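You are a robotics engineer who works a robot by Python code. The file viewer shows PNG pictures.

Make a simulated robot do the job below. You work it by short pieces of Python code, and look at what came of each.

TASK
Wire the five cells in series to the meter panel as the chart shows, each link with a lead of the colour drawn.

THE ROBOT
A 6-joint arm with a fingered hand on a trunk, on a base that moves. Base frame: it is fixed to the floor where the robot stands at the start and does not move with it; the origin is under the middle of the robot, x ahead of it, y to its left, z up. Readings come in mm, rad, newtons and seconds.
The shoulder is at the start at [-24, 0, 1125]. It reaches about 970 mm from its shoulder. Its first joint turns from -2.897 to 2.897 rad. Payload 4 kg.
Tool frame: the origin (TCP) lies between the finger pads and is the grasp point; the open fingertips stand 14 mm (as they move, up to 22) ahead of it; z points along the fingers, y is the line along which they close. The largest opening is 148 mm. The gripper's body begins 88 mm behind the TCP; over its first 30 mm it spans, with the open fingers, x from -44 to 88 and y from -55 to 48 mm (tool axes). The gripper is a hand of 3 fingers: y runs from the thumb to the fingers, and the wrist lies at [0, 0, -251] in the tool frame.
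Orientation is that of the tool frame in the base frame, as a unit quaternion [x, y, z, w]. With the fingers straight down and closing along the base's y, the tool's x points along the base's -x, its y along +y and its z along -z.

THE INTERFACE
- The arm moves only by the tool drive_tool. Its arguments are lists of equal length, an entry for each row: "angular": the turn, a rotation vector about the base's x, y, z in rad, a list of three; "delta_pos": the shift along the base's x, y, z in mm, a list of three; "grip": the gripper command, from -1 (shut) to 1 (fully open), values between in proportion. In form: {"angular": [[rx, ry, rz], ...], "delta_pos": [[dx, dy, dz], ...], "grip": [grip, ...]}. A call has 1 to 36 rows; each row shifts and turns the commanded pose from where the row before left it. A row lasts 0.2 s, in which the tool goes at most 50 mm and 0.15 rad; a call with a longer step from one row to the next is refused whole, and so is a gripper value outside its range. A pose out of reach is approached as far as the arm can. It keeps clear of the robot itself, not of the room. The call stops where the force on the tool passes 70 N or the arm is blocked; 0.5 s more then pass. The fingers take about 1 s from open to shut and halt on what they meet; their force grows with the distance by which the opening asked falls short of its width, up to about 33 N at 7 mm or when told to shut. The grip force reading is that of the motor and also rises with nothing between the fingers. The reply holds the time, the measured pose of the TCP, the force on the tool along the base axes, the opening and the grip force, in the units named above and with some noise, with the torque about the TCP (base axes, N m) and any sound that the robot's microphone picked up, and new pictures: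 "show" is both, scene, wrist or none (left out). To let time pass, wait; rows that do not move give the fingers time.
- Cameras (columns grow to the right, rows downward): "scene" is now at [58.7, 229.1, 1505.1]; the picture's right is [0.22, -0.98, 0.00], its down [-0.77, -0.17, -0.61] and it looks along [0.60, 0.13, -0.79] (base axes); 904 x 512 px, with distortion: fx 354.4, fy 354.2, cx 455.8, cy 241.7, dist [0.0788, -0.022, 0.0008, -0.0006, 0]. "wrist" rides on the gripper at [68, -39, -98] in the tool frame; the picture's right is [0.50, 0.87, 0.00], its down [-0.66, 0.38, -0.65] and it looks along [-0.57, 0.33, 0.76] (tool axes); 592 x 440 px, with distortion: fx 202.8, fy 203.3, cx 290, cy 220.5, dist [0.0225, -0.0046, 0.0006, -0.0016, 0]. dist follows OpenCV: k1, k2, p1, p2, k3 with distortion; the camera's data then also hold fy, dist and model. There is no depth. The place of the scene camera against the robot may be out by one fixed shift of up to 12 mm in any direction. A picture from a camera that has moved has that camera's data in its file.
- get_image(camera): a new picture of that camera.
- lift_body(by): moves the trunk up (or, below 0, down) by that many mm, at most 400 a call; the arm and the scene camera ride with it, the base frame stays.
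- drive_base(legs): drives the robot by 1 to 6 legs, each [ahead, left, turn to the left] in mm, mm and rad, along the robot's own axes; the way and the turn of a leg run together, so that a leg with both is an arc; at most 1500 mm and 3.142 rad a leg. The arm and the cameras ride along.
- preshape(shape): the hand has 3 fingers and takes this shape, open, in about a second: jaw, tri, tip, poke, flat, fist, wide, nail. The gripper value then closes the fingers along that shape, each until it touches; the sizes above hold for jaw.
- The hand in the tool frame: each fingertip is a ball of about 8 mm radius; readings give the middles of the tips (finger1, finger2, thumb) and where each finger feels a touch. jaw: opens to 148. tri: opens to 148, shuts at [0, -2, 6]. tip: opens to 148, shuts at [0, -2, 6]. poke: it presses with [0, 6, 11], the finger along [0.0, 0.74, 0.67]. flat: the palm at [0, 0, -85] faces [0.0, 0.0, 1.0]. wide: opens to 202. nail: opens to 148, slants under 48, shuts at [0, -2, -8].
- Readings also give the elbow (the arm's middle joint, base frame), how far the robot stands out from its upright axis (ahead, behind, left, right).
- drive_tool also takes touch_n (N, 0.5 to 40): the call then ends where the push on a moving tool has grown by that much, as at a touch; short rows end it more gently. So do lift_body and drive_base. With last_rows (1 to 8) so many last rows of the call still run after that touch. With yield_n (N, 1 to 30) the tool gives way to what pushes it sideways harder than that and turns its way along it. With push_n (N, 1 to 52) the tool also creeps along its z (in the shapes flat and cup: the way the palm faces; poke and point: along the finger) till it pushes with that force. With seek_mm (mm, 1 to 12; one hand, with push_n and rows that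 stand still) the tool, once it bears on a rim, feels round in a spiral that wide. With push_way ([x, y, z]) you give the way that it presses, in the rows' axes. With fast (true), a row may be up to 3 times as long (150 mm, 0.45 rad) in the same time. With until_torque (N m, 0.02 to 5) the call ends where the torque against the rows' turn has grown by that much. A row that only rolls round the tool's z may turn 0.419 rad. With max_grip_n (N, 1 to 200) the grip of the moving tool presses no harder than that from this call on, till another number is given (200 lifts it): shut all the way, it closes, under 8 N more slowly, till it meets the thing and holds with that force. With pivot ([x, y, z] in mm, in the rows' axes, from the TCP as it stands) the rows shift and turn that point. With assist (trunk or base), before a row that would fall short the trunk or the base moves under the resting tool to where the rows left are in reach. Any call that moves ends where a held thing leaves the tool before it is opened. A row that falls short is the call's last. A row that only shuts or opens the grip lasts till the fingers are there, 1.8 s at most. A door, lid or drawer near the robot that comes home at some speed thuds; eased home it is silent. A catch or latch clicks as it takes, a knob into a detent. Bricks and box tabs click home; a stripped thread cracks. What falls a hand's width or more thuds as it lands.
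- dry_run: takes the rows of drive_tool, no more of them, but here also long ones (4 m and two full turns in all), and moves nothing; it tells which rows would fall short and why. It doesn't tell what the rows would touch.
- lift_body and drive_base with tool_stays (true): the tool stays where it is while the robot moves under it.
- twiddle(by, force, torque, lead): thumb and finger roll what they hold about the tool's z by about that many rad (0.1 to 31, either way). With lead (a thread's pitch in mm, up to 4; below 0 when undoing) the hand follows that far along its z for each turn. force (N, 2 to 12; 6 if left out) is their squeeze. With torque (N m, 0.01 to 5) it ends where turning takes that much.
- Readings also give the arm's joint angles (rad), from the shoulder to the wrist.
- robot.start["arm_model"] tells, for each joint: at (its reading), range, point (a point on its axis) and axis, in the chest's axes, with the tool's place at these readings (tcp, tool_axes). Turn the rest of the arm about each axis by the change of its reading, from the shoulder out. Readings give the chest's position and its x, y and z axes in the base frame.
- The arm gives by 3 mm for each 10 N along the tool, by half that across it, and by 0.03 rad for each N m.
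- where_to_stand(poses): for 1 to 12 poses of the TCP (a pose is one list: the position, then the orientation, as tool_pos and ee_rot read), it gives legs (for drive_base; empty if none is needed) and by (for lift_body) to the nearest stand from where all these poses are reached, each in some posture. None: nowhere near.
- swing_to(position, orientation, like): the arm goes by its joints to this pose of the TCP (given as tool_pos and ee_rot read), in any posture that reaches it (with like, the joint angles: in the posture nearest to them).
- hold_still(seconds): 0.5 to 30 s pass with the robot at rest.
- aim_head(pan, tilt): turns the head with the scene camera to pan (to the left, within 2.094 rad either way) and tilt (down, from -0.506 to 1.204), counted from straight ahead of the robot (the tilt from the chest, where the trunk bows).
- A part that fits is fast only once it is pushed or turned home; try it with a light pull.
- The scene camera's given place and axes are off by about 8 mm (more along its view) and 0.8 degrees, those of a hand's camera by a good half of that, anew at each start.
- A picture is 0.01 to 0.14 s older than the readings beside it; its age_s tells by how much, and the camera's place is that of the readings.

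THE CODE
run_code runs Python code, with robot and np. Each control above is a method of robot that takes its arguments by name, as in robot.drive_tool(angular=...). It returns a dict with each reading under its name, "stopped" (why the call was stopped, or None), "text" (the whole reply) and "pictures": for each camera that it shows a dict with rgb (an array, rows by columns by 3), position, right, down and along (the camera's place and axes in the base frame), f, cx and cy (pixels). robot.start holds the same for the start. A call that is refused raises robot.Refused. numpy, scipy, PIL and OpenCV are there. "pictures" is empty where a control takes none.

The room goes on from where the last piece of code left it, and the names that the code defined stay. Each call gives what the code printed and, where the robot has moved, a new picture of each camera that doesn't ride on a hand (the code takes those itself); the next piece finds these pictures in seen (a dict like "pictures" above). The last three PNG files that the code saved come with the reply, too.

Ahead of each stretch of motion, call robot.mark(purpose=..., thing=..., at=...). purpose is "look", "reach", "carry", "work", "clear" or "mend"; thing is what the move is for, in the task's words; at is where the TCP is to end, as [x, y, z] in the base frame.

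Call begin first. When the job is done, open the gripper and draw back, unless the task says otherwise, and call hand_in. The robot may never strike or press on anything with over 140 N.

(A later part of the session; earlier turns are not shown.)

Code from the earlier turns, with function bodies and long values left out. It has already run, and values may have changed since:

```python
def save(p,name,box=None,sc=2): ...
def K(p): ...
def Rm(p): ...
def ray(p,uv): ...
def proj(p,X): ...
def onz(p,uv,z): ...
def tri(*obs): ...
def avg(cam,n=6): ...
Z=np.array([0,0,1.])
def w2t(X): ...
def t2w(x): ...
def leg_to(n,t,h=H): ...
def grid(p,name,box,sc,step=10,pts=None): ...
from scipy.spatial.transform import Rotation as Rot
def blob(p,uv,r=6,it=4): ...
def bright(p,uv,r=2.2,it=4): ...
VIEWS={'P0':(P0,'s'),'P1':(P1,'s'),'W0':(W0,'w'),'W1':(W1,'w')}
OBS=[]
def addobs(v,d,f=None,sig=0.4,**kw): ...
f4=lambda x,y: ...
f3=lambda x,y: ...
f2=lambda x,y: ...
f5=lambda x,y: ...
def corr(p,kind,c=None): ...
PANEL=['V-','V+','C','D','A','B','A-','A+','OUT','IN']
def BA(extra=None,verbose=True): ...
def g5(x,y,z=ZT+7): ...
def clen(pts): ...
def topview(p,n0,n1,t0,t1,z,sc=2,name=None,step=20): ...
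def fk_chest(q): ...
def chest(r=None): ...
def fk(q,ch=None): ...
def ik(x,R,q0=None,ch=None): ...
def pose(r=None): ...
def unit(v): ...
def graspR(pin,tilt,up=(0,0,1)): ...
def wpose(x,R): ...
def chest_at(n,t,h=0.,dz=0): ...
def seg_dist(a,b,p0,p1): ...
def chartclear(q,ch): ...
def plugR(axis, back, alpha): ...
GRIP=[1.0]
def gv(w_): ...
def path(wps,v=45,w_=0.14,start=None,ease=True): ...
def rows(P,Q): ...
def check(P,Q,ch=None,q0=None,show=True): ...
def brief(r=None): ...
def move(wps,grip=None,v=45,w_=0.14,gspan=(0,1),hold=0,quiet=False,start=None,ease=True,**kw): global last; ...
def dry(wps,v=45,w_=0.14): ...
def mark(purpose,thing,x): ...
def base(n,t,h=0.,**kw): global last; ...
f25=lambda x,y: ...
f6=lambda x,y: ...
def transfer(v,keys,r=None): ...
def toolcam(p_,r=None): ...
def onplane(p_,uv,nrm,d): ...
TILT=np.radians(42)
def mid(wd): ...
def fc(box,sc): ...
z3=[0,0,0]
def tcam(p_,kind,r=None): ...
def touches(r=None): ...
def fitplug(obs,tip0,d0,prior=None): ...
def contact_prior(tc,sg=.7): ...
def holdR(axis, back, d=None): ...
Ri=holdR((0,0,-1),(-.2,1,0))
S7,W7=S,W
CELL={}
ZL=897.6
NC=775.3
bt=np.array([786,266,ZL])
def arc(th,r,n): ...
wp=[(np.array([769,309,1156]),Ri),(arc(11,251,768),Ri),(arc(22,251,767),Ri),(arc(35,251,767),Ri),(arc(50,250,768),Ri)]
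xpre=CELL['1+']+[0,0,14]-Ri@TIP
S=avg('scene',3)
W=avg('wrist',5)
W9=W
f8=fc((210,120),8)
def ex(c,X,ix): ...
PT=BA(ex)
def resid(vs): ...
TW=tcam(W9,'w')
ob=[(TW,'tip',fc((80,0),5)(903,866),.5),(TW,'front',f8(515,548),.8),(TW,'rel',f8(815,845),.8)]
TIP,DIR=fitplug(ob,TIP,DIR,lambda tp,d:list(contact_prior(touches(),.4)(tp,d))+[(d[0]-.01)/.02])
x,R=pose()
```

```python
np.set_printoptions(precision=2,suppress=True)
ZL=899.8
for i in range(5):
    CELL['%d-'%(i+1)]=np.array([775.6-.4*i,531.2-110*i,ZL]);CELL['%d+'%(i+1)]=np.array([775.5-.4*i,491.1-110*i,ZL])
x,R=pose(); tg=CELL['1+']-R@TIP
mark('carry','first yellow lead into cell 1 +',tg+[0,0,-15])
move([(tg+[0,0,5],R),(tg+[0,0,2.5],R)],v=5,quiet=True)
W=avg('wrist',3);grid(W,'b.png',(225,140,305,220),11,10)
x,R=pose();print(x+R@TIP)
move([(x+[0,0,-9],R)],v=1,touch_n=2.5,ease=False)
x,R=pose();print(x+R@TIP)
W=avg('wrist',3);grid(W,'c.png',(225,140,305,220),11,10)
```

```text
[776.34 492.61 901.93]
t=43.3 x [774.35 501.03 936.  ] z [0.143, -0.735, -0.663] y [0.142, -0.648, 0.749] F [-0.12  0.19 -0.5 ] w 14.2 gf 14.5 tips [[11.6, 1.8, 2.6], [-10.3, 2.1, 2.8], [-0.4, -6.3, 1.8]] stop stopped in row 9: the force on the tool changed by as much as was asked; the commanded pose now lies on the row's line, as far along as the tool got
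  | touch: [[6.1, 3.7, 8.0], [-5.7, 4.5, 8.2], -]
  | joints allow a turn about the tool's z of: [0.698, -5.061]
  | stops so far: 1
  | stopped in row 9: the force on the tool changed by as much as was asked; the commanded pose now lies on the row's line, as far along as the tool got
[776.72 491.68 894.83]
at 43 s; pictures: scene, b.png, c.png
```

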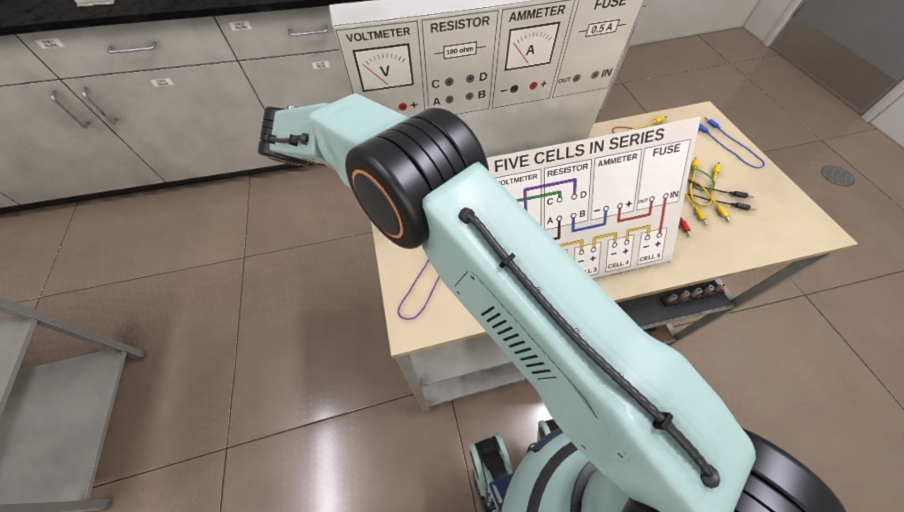

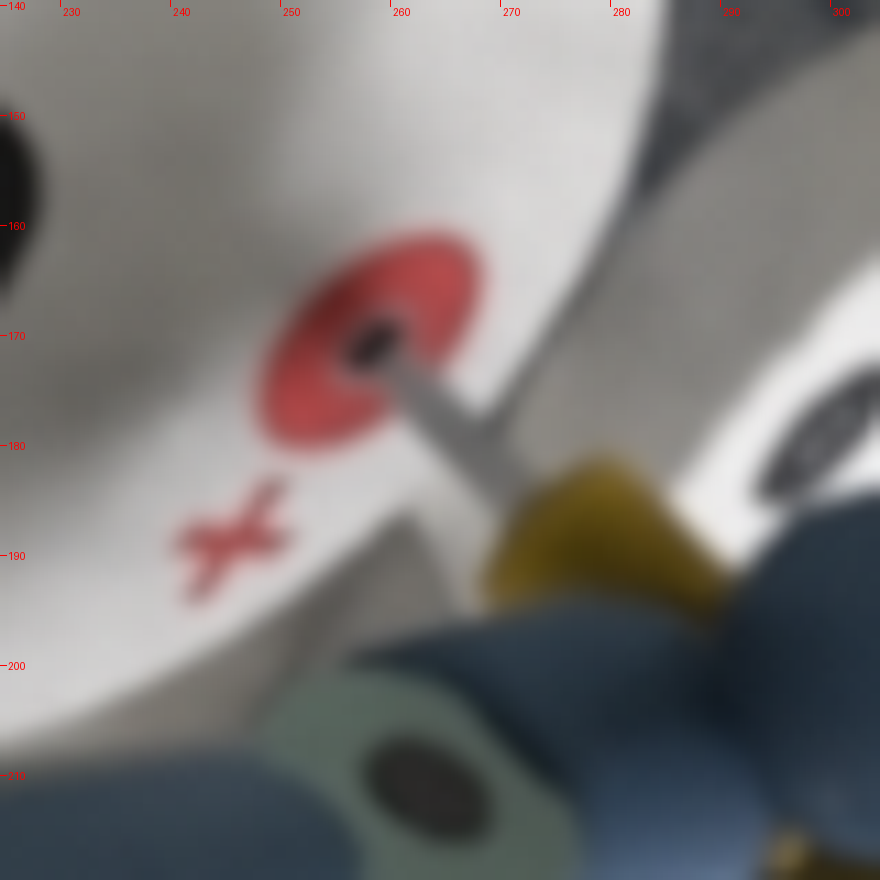

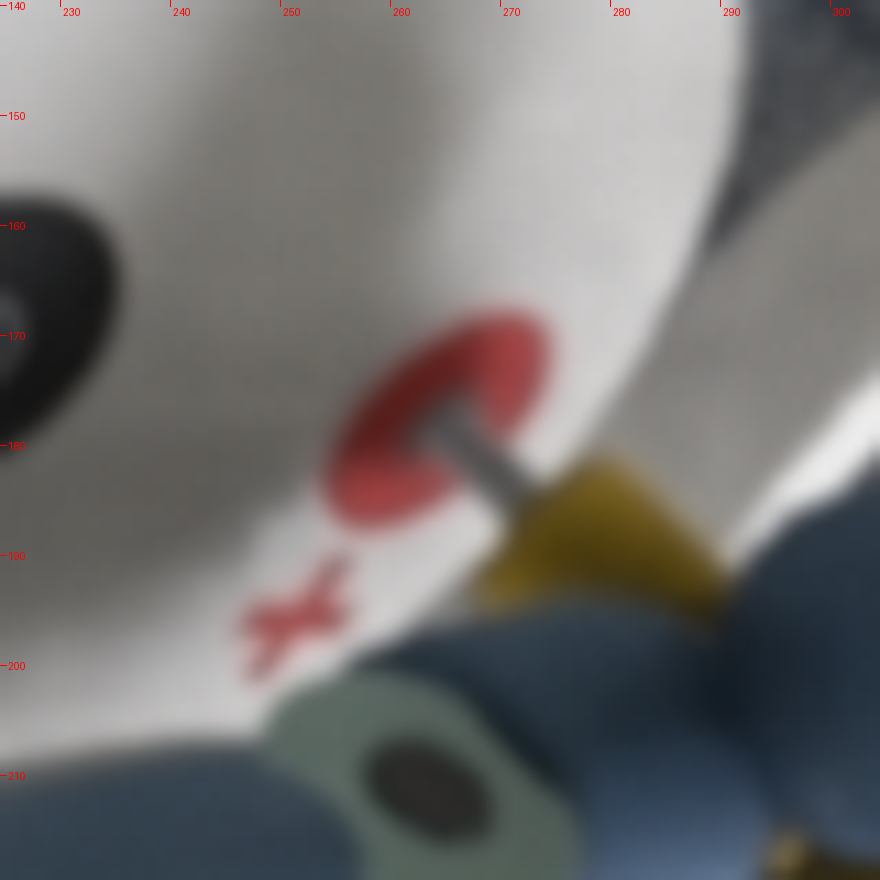

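```python
mark('work','first yellow lead, plug in cell 1 +',tg+[0,0,-16])
x,R=pose()
move([(x+[0,0,-7],R)],v=1.5,touch_n=20,ease=False,hold=2)
x,R=pose();print(x+R@TIP)
W=avg('wrist',3);grid(W,'c.png',(225,140,325,240),9,10)
```

```text
t=44.8 x [772.65 501.13 931.8 ] z [0.143, -0.735, -0.663] y [0.137, -0.648, 0.749] F [-0.23 -0.57  5.4 ] w 13.9 gf 15.2 tips [[11.6, 1.8, 2.6], [-10.5, 2.9, 4.1], [0.6, -4.5, 0.6]] stop None
  | mean force: [0.17, 0.11, 5.14]
  | touch: [[6.0, 4.0, 8.9], [-4.5, 4.7, 9.1], -]
  | joints allow a turn about the tool's z of: [0.698, -5.061]
  | stops so far: 1
[775.13 491.77 890.63]
at 45 s; pictures: scene, c.png
```

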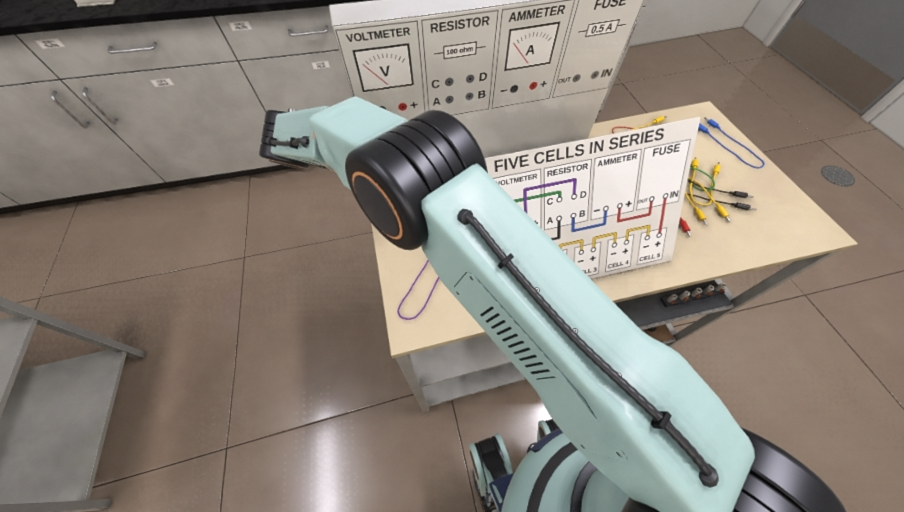

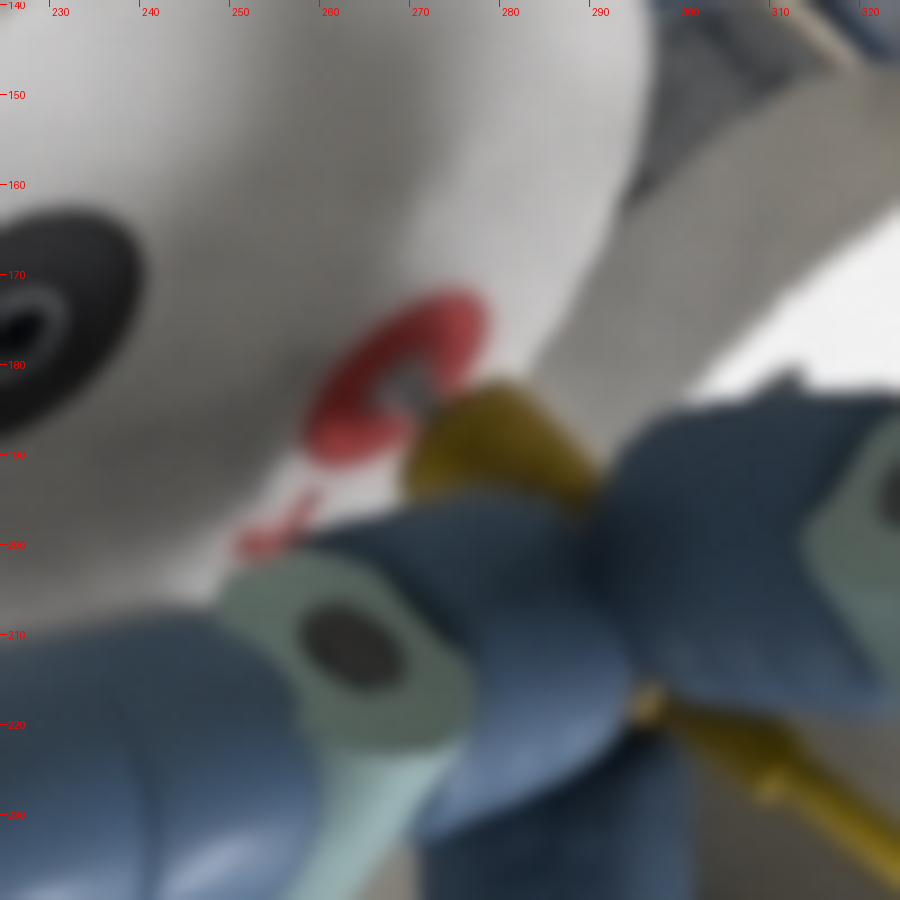

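```python
x,R=pose()
move([(x+[0,0,-11],R)],v=1.5,touch_n=10,ease=False,hold=2)
x,R=pose();print(x+R@TIP)
W=avg('wrist',3);grid(W,'c.png',(225,140,325,240),9,10)
```

```text
t=47.0 x [774.04 501.69 923.  ] z [0.144, -0.736, -0.662] y [0.135, -0.648, 0.75] F [-1.78  1.31  9.4 ] w 13.4 gf 14.8 tips [[11.3, 2.9, 2.8], [-10.6, 4.1, 2.9], [0.0, -3.6, 1.6]] stop None
  | mean force: [-1.82, 0.16, 9.86]
  | touch: [[5.6, 5.4, 9.6], [-6.3, 4.5, 9.4], -]
  | joints allow a turn about the tool's z of: [0.698, -5.061]
  | stops so far: 1
[776.62 492.31 881.84]
at 47 s; pictures: scene, c.png
```

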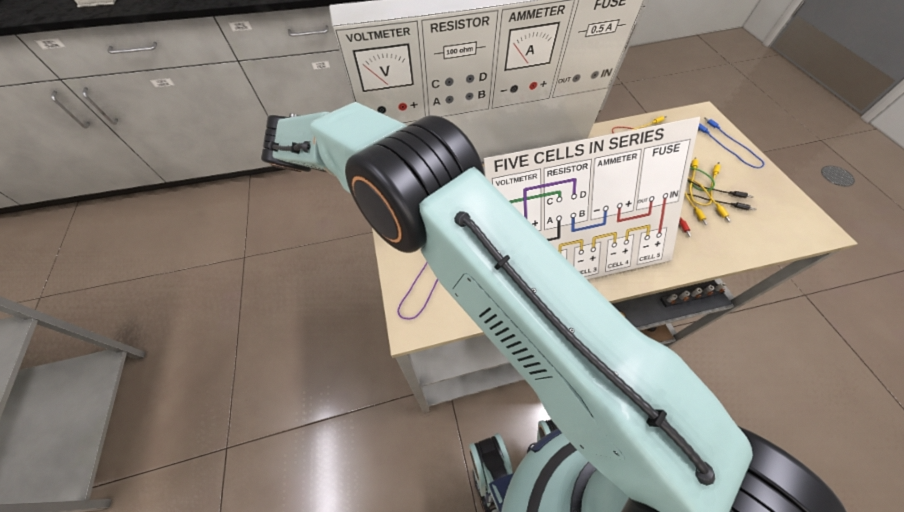

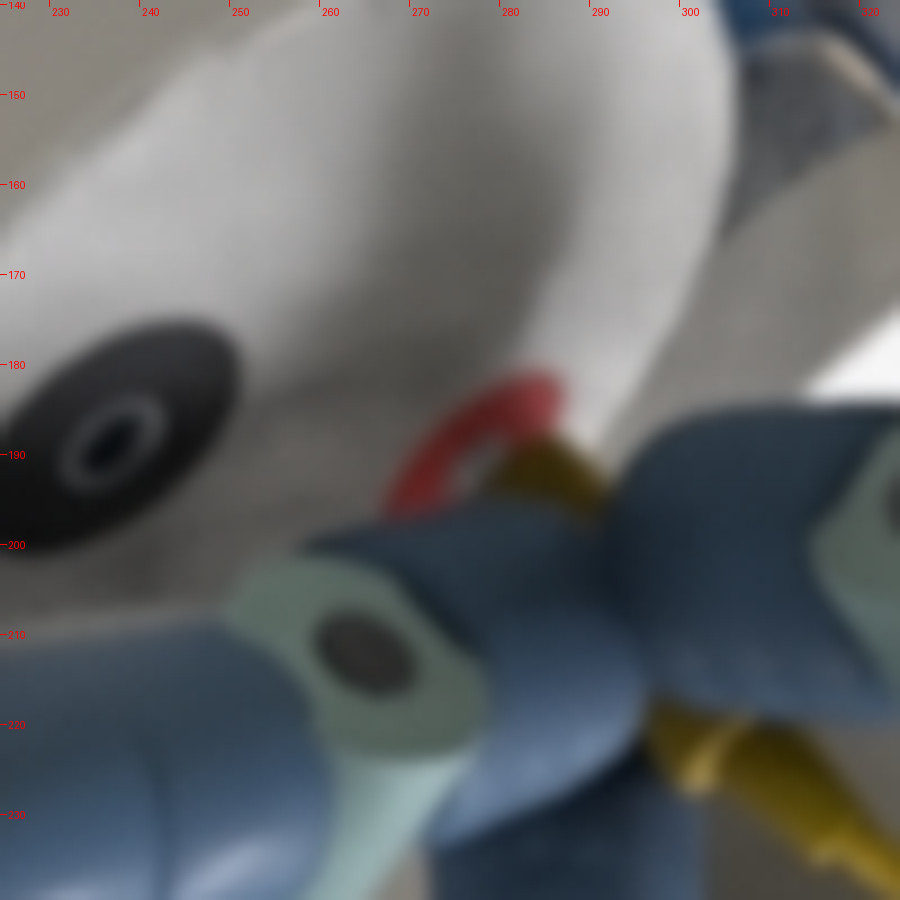

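```python
def online(c,uv,p0,d):
    o,v=ray(c,uv); o=w2t(o);v=w2t(v); s_=np.linalg.lstsq(np.c_[d,-v],o-p0,rcond=None)[0]; return float(s_[0]),float(np.linalg.norm(p0+s_[0]*np.array(d)-o-s_[1]*v))
grid(W,'c.png',(255,170,345,260),10,10,proj(corr(W,'w'),t2w(CELL['1+']+np.array([[0,0,h] for h in (0,5,26.5,31.5,36.5,41.5)]))))
f9=fc((225,140),9)
print(online(corr(W,'w'),f9(855,845),CELL['1+'],Z),online(corr(W,'w'),f9(735,740),CELL['1+'],Z))
x,R=pose();print([x+R@np.array(a) for a in touches()[:2]])
```

```text
(41.10040141145099, 1.63511500625842) (29.656881523066385, 0.4464482510402052)
[array([781.64, 492.23, 920.66]), array([769.83, 490.61, 920.19])]
at 47 s; pictures: c.png
```

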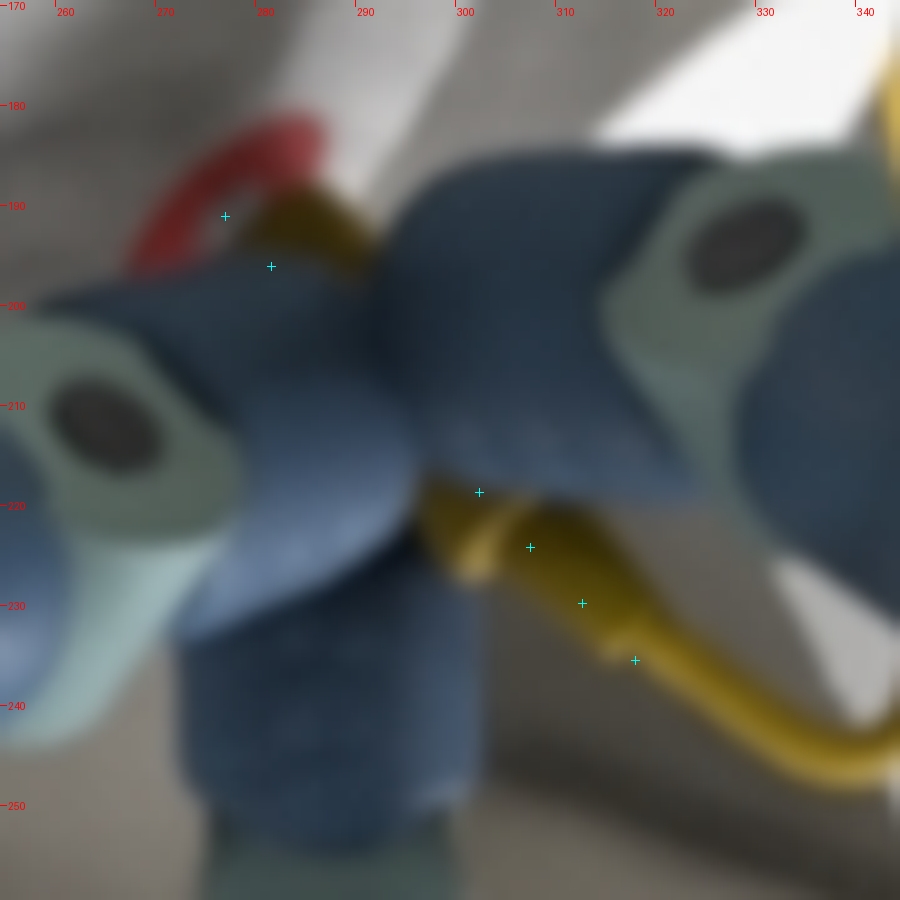

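```python
last=robot.drive_tool(angular=[z3]*3,delta_pos=[z3]*3,grip=[-1]*3,max_grip_n=200);brief()
x,R=pose()
move([(x+[0,0,-7],R)],v=1.2,touch_n=14,ease=False,hold=2)
x,R=pose()
W=avg('wrist',3);grid(W,'c.png',(255,170,345,260),10,10,proj(corr(W,'w'),t2w(CELL['1+']+np.array([[0,0,h] for h in (0,5,26.5,31.5,36.5,41.5)]))))
```

```text
t=47.9 x [773.96 501.74 922.9 ] z [0.144, -0.736, -0.662] y [0.135, -0.648, 0.75] F [-1.8   1.09  8.1 ] w 14.8 gf 32.8 tips [[11.3, 2.9, 2.8], [-10.6, 4.1, 2.9], [0.4, -0.9, -2.0]] stop None
  | mean force: [-1.8, 0.64, 9.58]
  | touch: [[6.3, 5.2, 9.7], [-6.1, 6.5, 9.5], [0.1, 0.2, 5.6]]
  | joints allow a turn about the tool's z of: [0.698, -5.061]
  | stops so far: 1
t=49.7 x [772.74 502.24 917.6 ] z [0.147, -0.739, -0.658] y [0.137, -0.644, 0.753] F [-1.37  1.41 15.4 ] w 14.3 gf 33.2 tips [[11.3, 3.9, 3.1], [-10.6, 4.1, 2.9], [0.1, 0.8, -3.1]] stop None
  | mean force: [-1.52, 0.41, 16.06]
  | touch: [[5.8, 6.5, 10.2], [-6.0, 5.8, 9.6], [-0.2, 1.6, 4.5]]
  | joints allow a turn about the tool's z of: [0.698, -5.236]
  | heard: snap
  | stops so far: 1
at 50 s; pictures: scene, c.png
```

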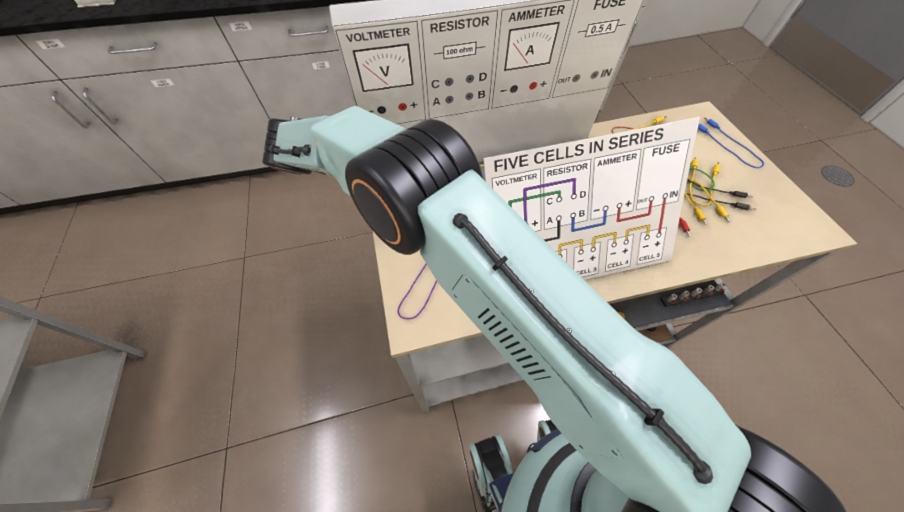

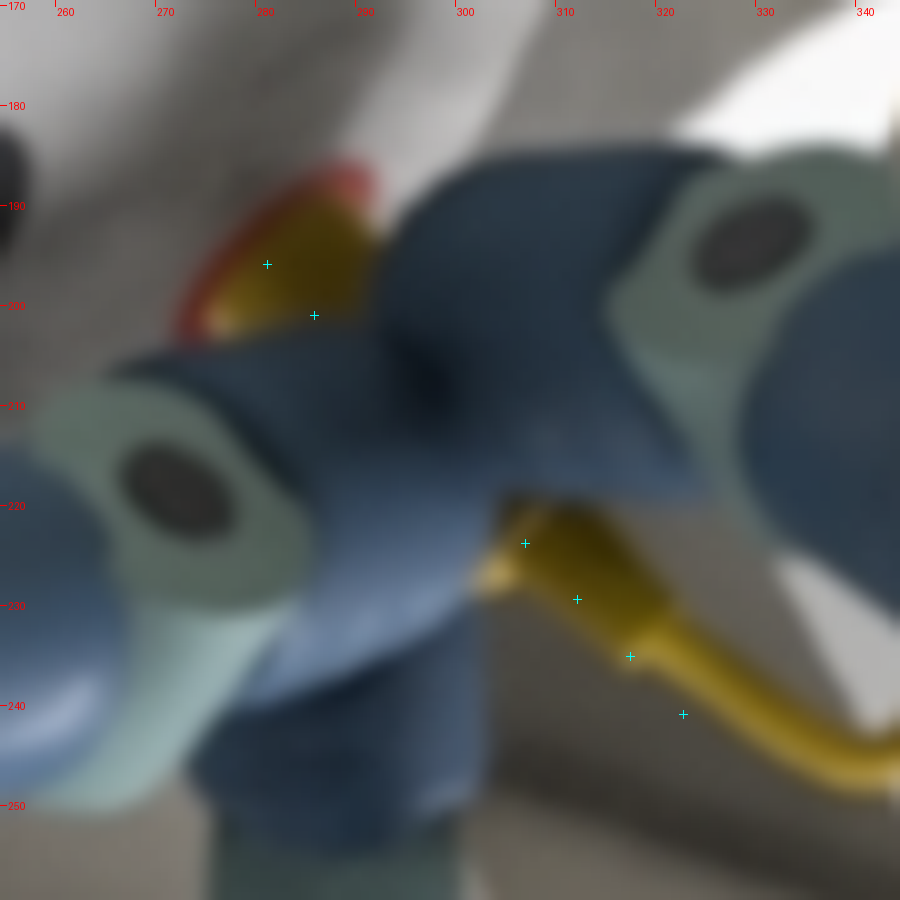

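```python
x,R=pose()
move([(x+[0,0,6],R)],v=1.5,ease=False,hold=2)
W=avg('wrist',2);grid(W,'b.png',(255,170,345,260),8,10,proj(corr(W,'w'),t2w(CELL['1+']+np.array([[0,0,h] for h in (0,26.5,36.5)]))))
```

```text
t=51.0 x [772.69 502.16 918.  ] z [0.142, -0.735, -0.663] y [0.14, -0.649, 0.748] F [-2.08  1.96  4.3 ] w 14.3 gf 33.4 tips [[11.1, 3.6, 3.9], [-10.6, 4.1, 2.9], [0.3, -0.2, -3.2]] stop None
  | mean force: [-2.3, 1.2, 4.0]
  | touch: [[6.4, 5.0, 9.5], [-6.6, 6.5, 10.1], [-0.4, 1.6, 5.0]]
  | joints allow a turn about the tool's z of: [0.698, -5.061]
  | stops so far: 1
at 51 s; pictures: scene, b.png
```

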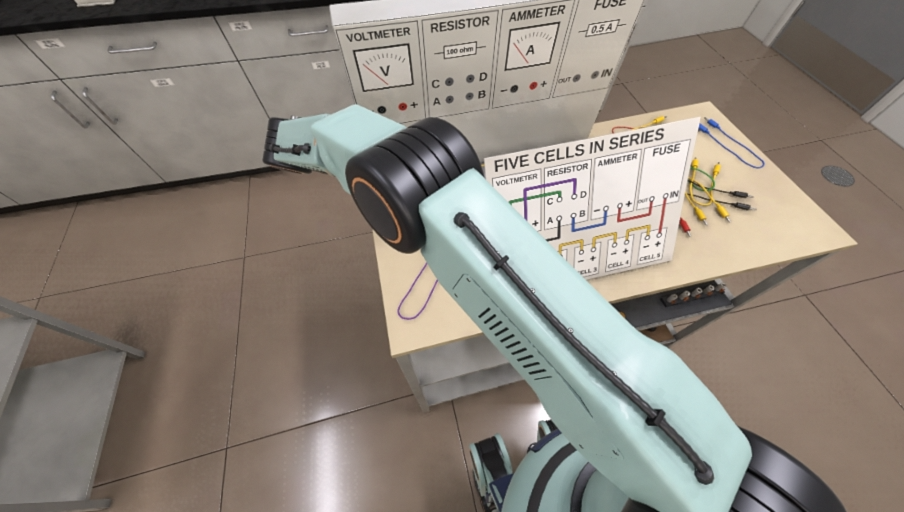

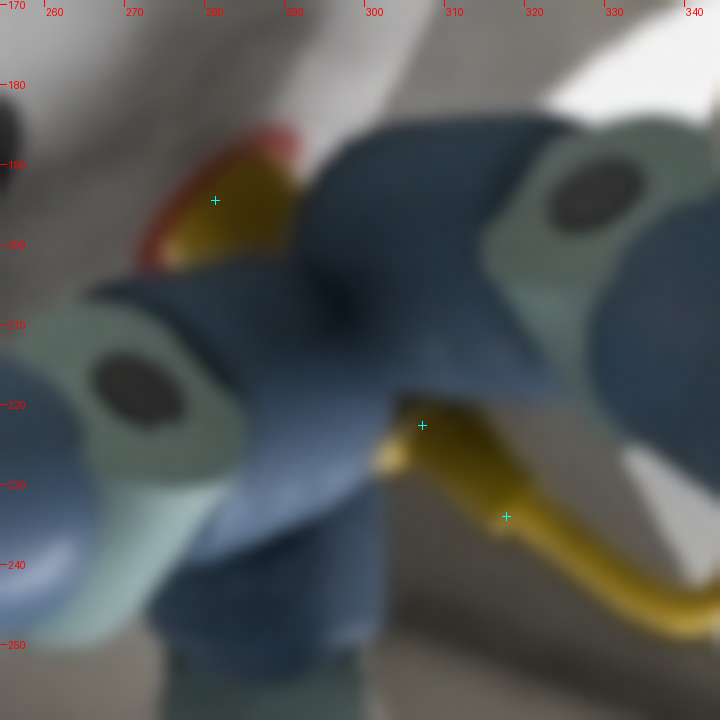

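```python
x,R=pose()
move([(x+[.7,-.5,3.7],R)],v=1.5,ease=False,hold=2)
W=avg('wrist',2);grid(W,'b.png',(255,170,345,260),8,10,proj(corr(W,'w'),t2w(CELL['1+']+np.array([[0,0,h] for h in (0,26.5,36.5)]))))
def release(up,w1=21,back=35,w2=30):
    global last
    x,R=pose(); up=np.array(up,float)
    dp=[z3,t2w(up*1.5).tolist(),t2w(up*2.5).tolist()]
    last=robot.drive_tool(angular=[z3]*3,delta_pos=dp,grip=[gv(w1-2),gv(w1),gv(w1)]);GRIP[0]=gv(w1);brief()
if w2t(last['force'])[2]<-1.5 and pose()[0][2]<920.5:
    mark('clear','first yellow lead, plug in cell 1 +',x-40*R[:,2])
    release((0,0,1))
    x,R=pose(); move([(x-40*R[:,2]+[0,0,5],R)],grip=gv(30),gspan=(.3,1),v=12)
    W=avg('wrist',4);W10=W;save(W,'c.png',(150,60,450,300),4.5)
```

```text
t=52.1 x [774.59 502.41 919.1 ] z [0.139, -0.734, -0.664] y [0.141, -0.649, 0.747] F [-4.16  2.98 -4.9 ] w 14.4 gf 33.2 tips [[11.0, 2.1, 2.9], [-10.2, 2.9, 3.7], [-0.3, 0.2, -1.5]] stop None
  | mean force: [-5.23, 0.89, -5.0]
  | touch: [[5.4, 4.5, 10.0], [-5.8, 5.8, 9.6], [0.4, -0.9, 5.4]]
  | joints allow a turn about the tool's z of: [0.698, -5.061]
  | stops so far: 1
t=54.5 x [775.82 500.38 925.4 ] z [0.139, -0.734, -0.664] y [0.141, -0.649, 0.747] F [-0.   -0.58  4.  ] w 22.4 gf 0.1 tips [[15.8, 8.6, 6.1], [-15.8, 9.1, 6.1], [0.4, -19.2, 6.4]] stop None
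  | touch: [-, -, [-0.6, -24.2, 10.7]]
  | joints allow a turn about the tool's z of: [0.698, -5.061]
  | stops so far: 1
t=55.9 x [769.34 531.19 956.1 ] z [0.138, -0.733, -0.666] y [0.144, -0.651, 0.746] F [-0.15  0.33  0.2 ] w 29.9 gf 0.0 tips [[20.2, 11.0, 6.0], [-20.7, 10.9, 5.7], [1.0, -23.0, 5.9]] stop None
  | joints allow a turn about the tool's z of: [0.698, -5.061]
  | stops so far: 1
at 56 s; pictures: scene, b.png, c.png
```

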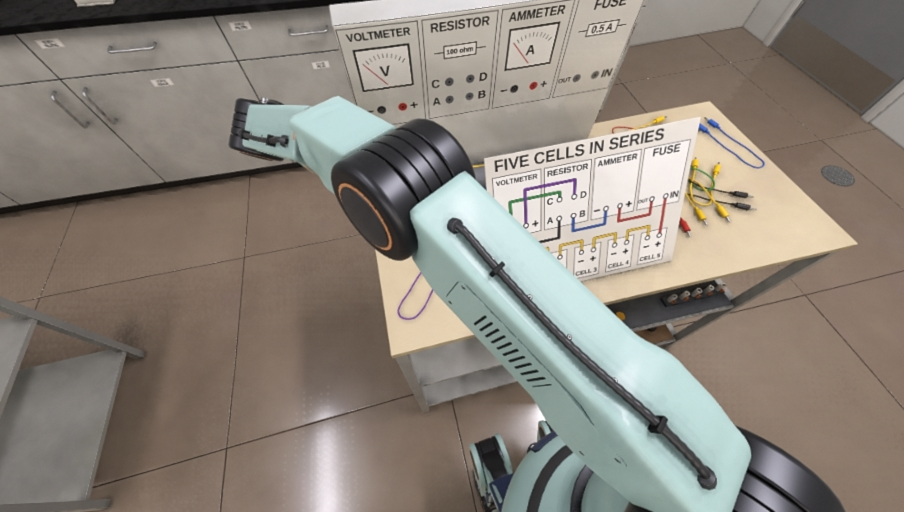

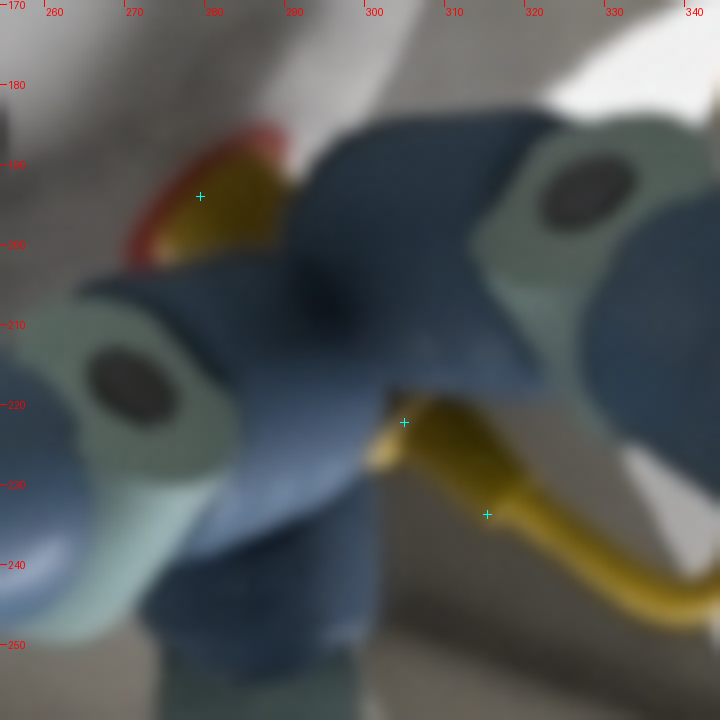

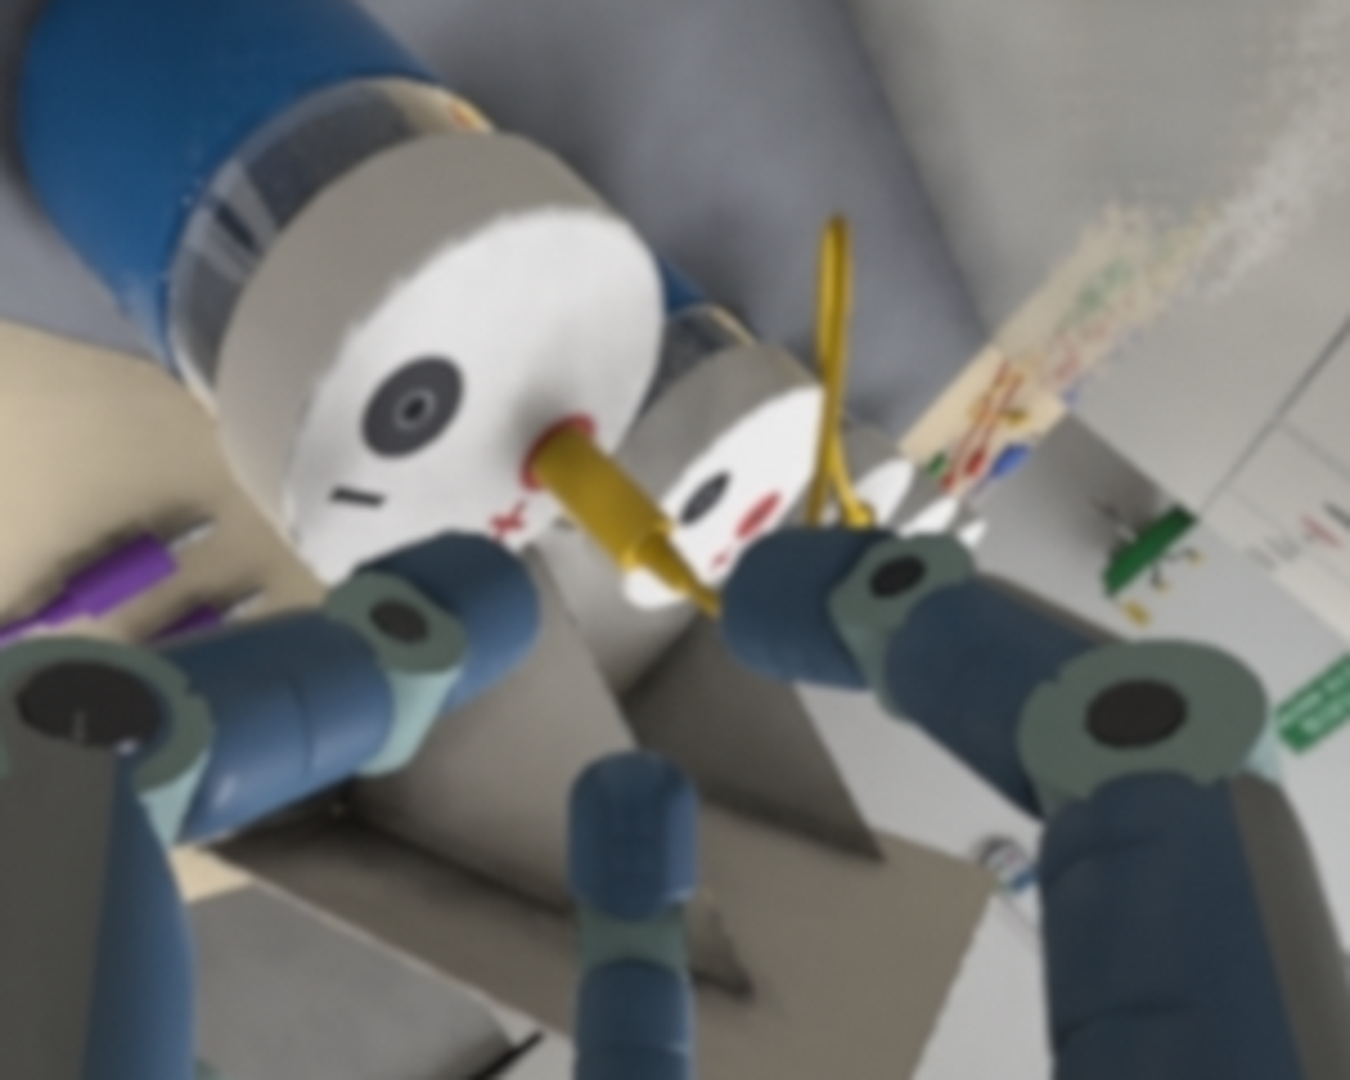

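```python
def handpts(wd=30):
    P=[];Rt=wd/2+8
    for az in (30,150,270):
        r=np.array([np.cos(np.radians(az)),np.sin(np.radians(az)),0])
        for R_,z_,rad in ((Rt,6,9),(Rt+15,-9,10),(Rt*.6+40,-40,11),(38,-85,12),(42,-100,16)): P.append([*(r*R_+[0,0,z_]),rad])
    a=np.array([-.57,.33,.76]); c=np.array([70,-40,-97.])
    P+=[[*(c-a*14),23],[55,-32,-135,10],[0,0,-110,42],[0,0,-150,38],[0,0,-190,38],[0,0,-251,50]]
    return np.array(P)
def boxd(P,lo,hi):
    d=np.maximum(np.maximum(np.array(lo)-P,P-np.array(hi)),0); ins=np.minimum(P-np.array(lo),np.array(hi)-P).min(1)
    return np.where(ins>0,-ins,np.linalg.norm(d,axis=1))
CU=unit([654-501,0,1063.6-811]);CNn=np.array([-CU[2],0,CU[0]])
PLUGS={'1+':'yellow'}
def clear(x,R,wd=30):
    Hp=handpts(wd); P=x+Hp[:,:3]@R.T; r=Hp[:,3]; o={}
    o['panel']=boxd(P,(890,3,800),(960,580,1180))-r
    L=np.c_[(P-[501,0,811])@CU,P[:,1],(P-[501,0,811])@CNn]; o['chart']=boxd(L,(-10,-16,-5),(296,383,0))-r
    o['table']=P[:,2]-799.8-r
    d=[]
    for i in range(5):
        h=np.hypot(P[:,0]-775,P[:,1]-(511.2-110*i))-38; v=P[:,2]-ZL; d.append(np.where((h<0)&(v<0),np.maximum(h,v),np.hypot(np.maximum(h,0),np.maximum(v,0)))-r)
    o['lids']=np.min(d,0)
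    d=[np.full(len(P),999.)]
    for k in PLUGS:
        s0=SOCK(k); ax=Z if k[0] in '12345' else np.array([-1.,0,0]); u=np.clip((P-s0)@ax,0,32); d.append(np.linalg.norm(P-s0-u[:,None]*ax,axis=1)-6.5-r)
    o['plugs']=np.min(d,0)
    return {k:(round(float(v.min())),int(v.argmin())) for k,v in o.items()}
def SOCK(k): return CELL[k] if k in CELL else w2t(PT[k])
def dry(wps,v=45,w_=0.14,wd=30,start=None,ch=None,q0=None):
    P,Q=path(wps,v,w_,start); o=check(P,Q,ch,q0); cs=[clear(x,R,wd) for x,R in zip(P,Q.as_matrix())]
    print({k:min((c[k][0],c[k][1],i) for i,c in enumerate(cs)) for k in cs[0]})
    if start is None:
        dp,an=rows(P,Q); print(robot.dry_run(angular=an[:36],delta_pos=dp[:36],grip=[GRIP[0]]*len(dp[:36]))['text'].split('\n')[0][:300])
    return o
x,R=pose(); Rg=graspR((0,-1,0),TILT)
Rm1=R@Rot.from_rotvec([0,0,-.35]).as_matrix(); Rm2=R@Rot.from_rotvec([0,0,-1.6]).as_matrix()
wp=[((770,530,1005),Rm1),((778,440,1030),Rm2),((782,335,985),Rg)]
o=dry(wp,v=30,w_=.145)
```

```text
rows 22 ikerr 0.0 maxdq 0.17 chart fore/hand 187 118 q min [-0.58, 0.77, 0.85, -0.86, 1.35, -1.02] max [-0.25, 1.05, 1.17, -0.76, 1.61, 2.16] end [-0.25, 0.82, 1.15, -0.76, 1.35, -1.02]
{'panel': (46, 7, 19), 'chart': (27, 15, 20), 'table': (124, 11, 0), 'lids': (26, 10, 0), 'plugs': (29, 5, 0)}
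every row is in reach
at 56 s; pictures: scene
```

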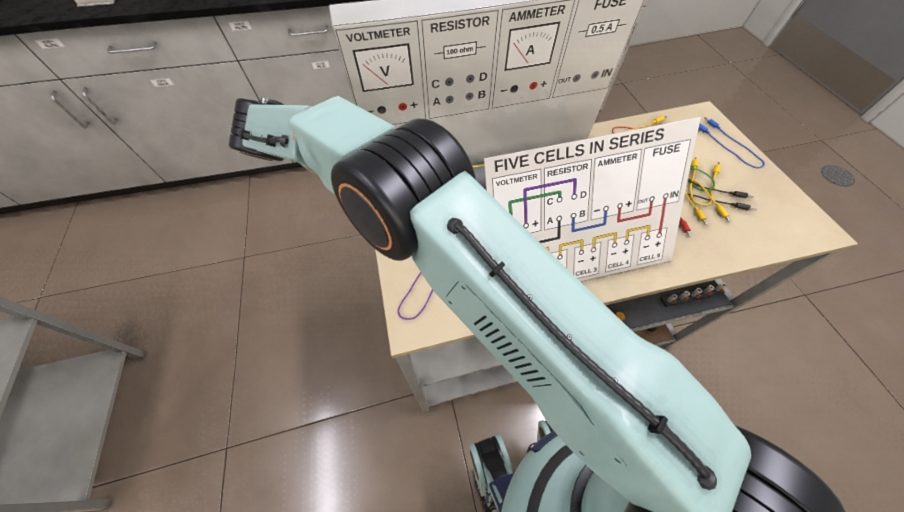

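```python
wp=[((770,530,1005),Rm1),((778,450,1025),Rm2),((784,356,968),Rg)]
mark('reach','first yellow lead, second plug',(784,290,918))
move(wp,v=30,w_=.145,grip=gv(32))
W=avg('wrist',5);W11=W;save(W,'a.png',None,2.5);grid(W,'c.png',(230,110,370,250),8,10)
S=avg('scene',3);save(S,'b.png',(340,60,620,280),4)
```

```text
t=60.7 x [784.53 353.76 967.7 ] z [-0.005, -0.671, -0.741] y [0.002, 0.741, -0.671] F [0.6  0.22 0.6 ] w 31.8 gf 0.0 tips [[20.9, 11.5, 6.2], [-21.4, 11.1, 6.2], [-0.8, -24.4, 5.9]] stop None
  | joints allow a turn about the tool's z of: [4.014, -1.92]
  | stops so far: 1
at 61 s; pictures: scene, a.png, c.png, b.png
```

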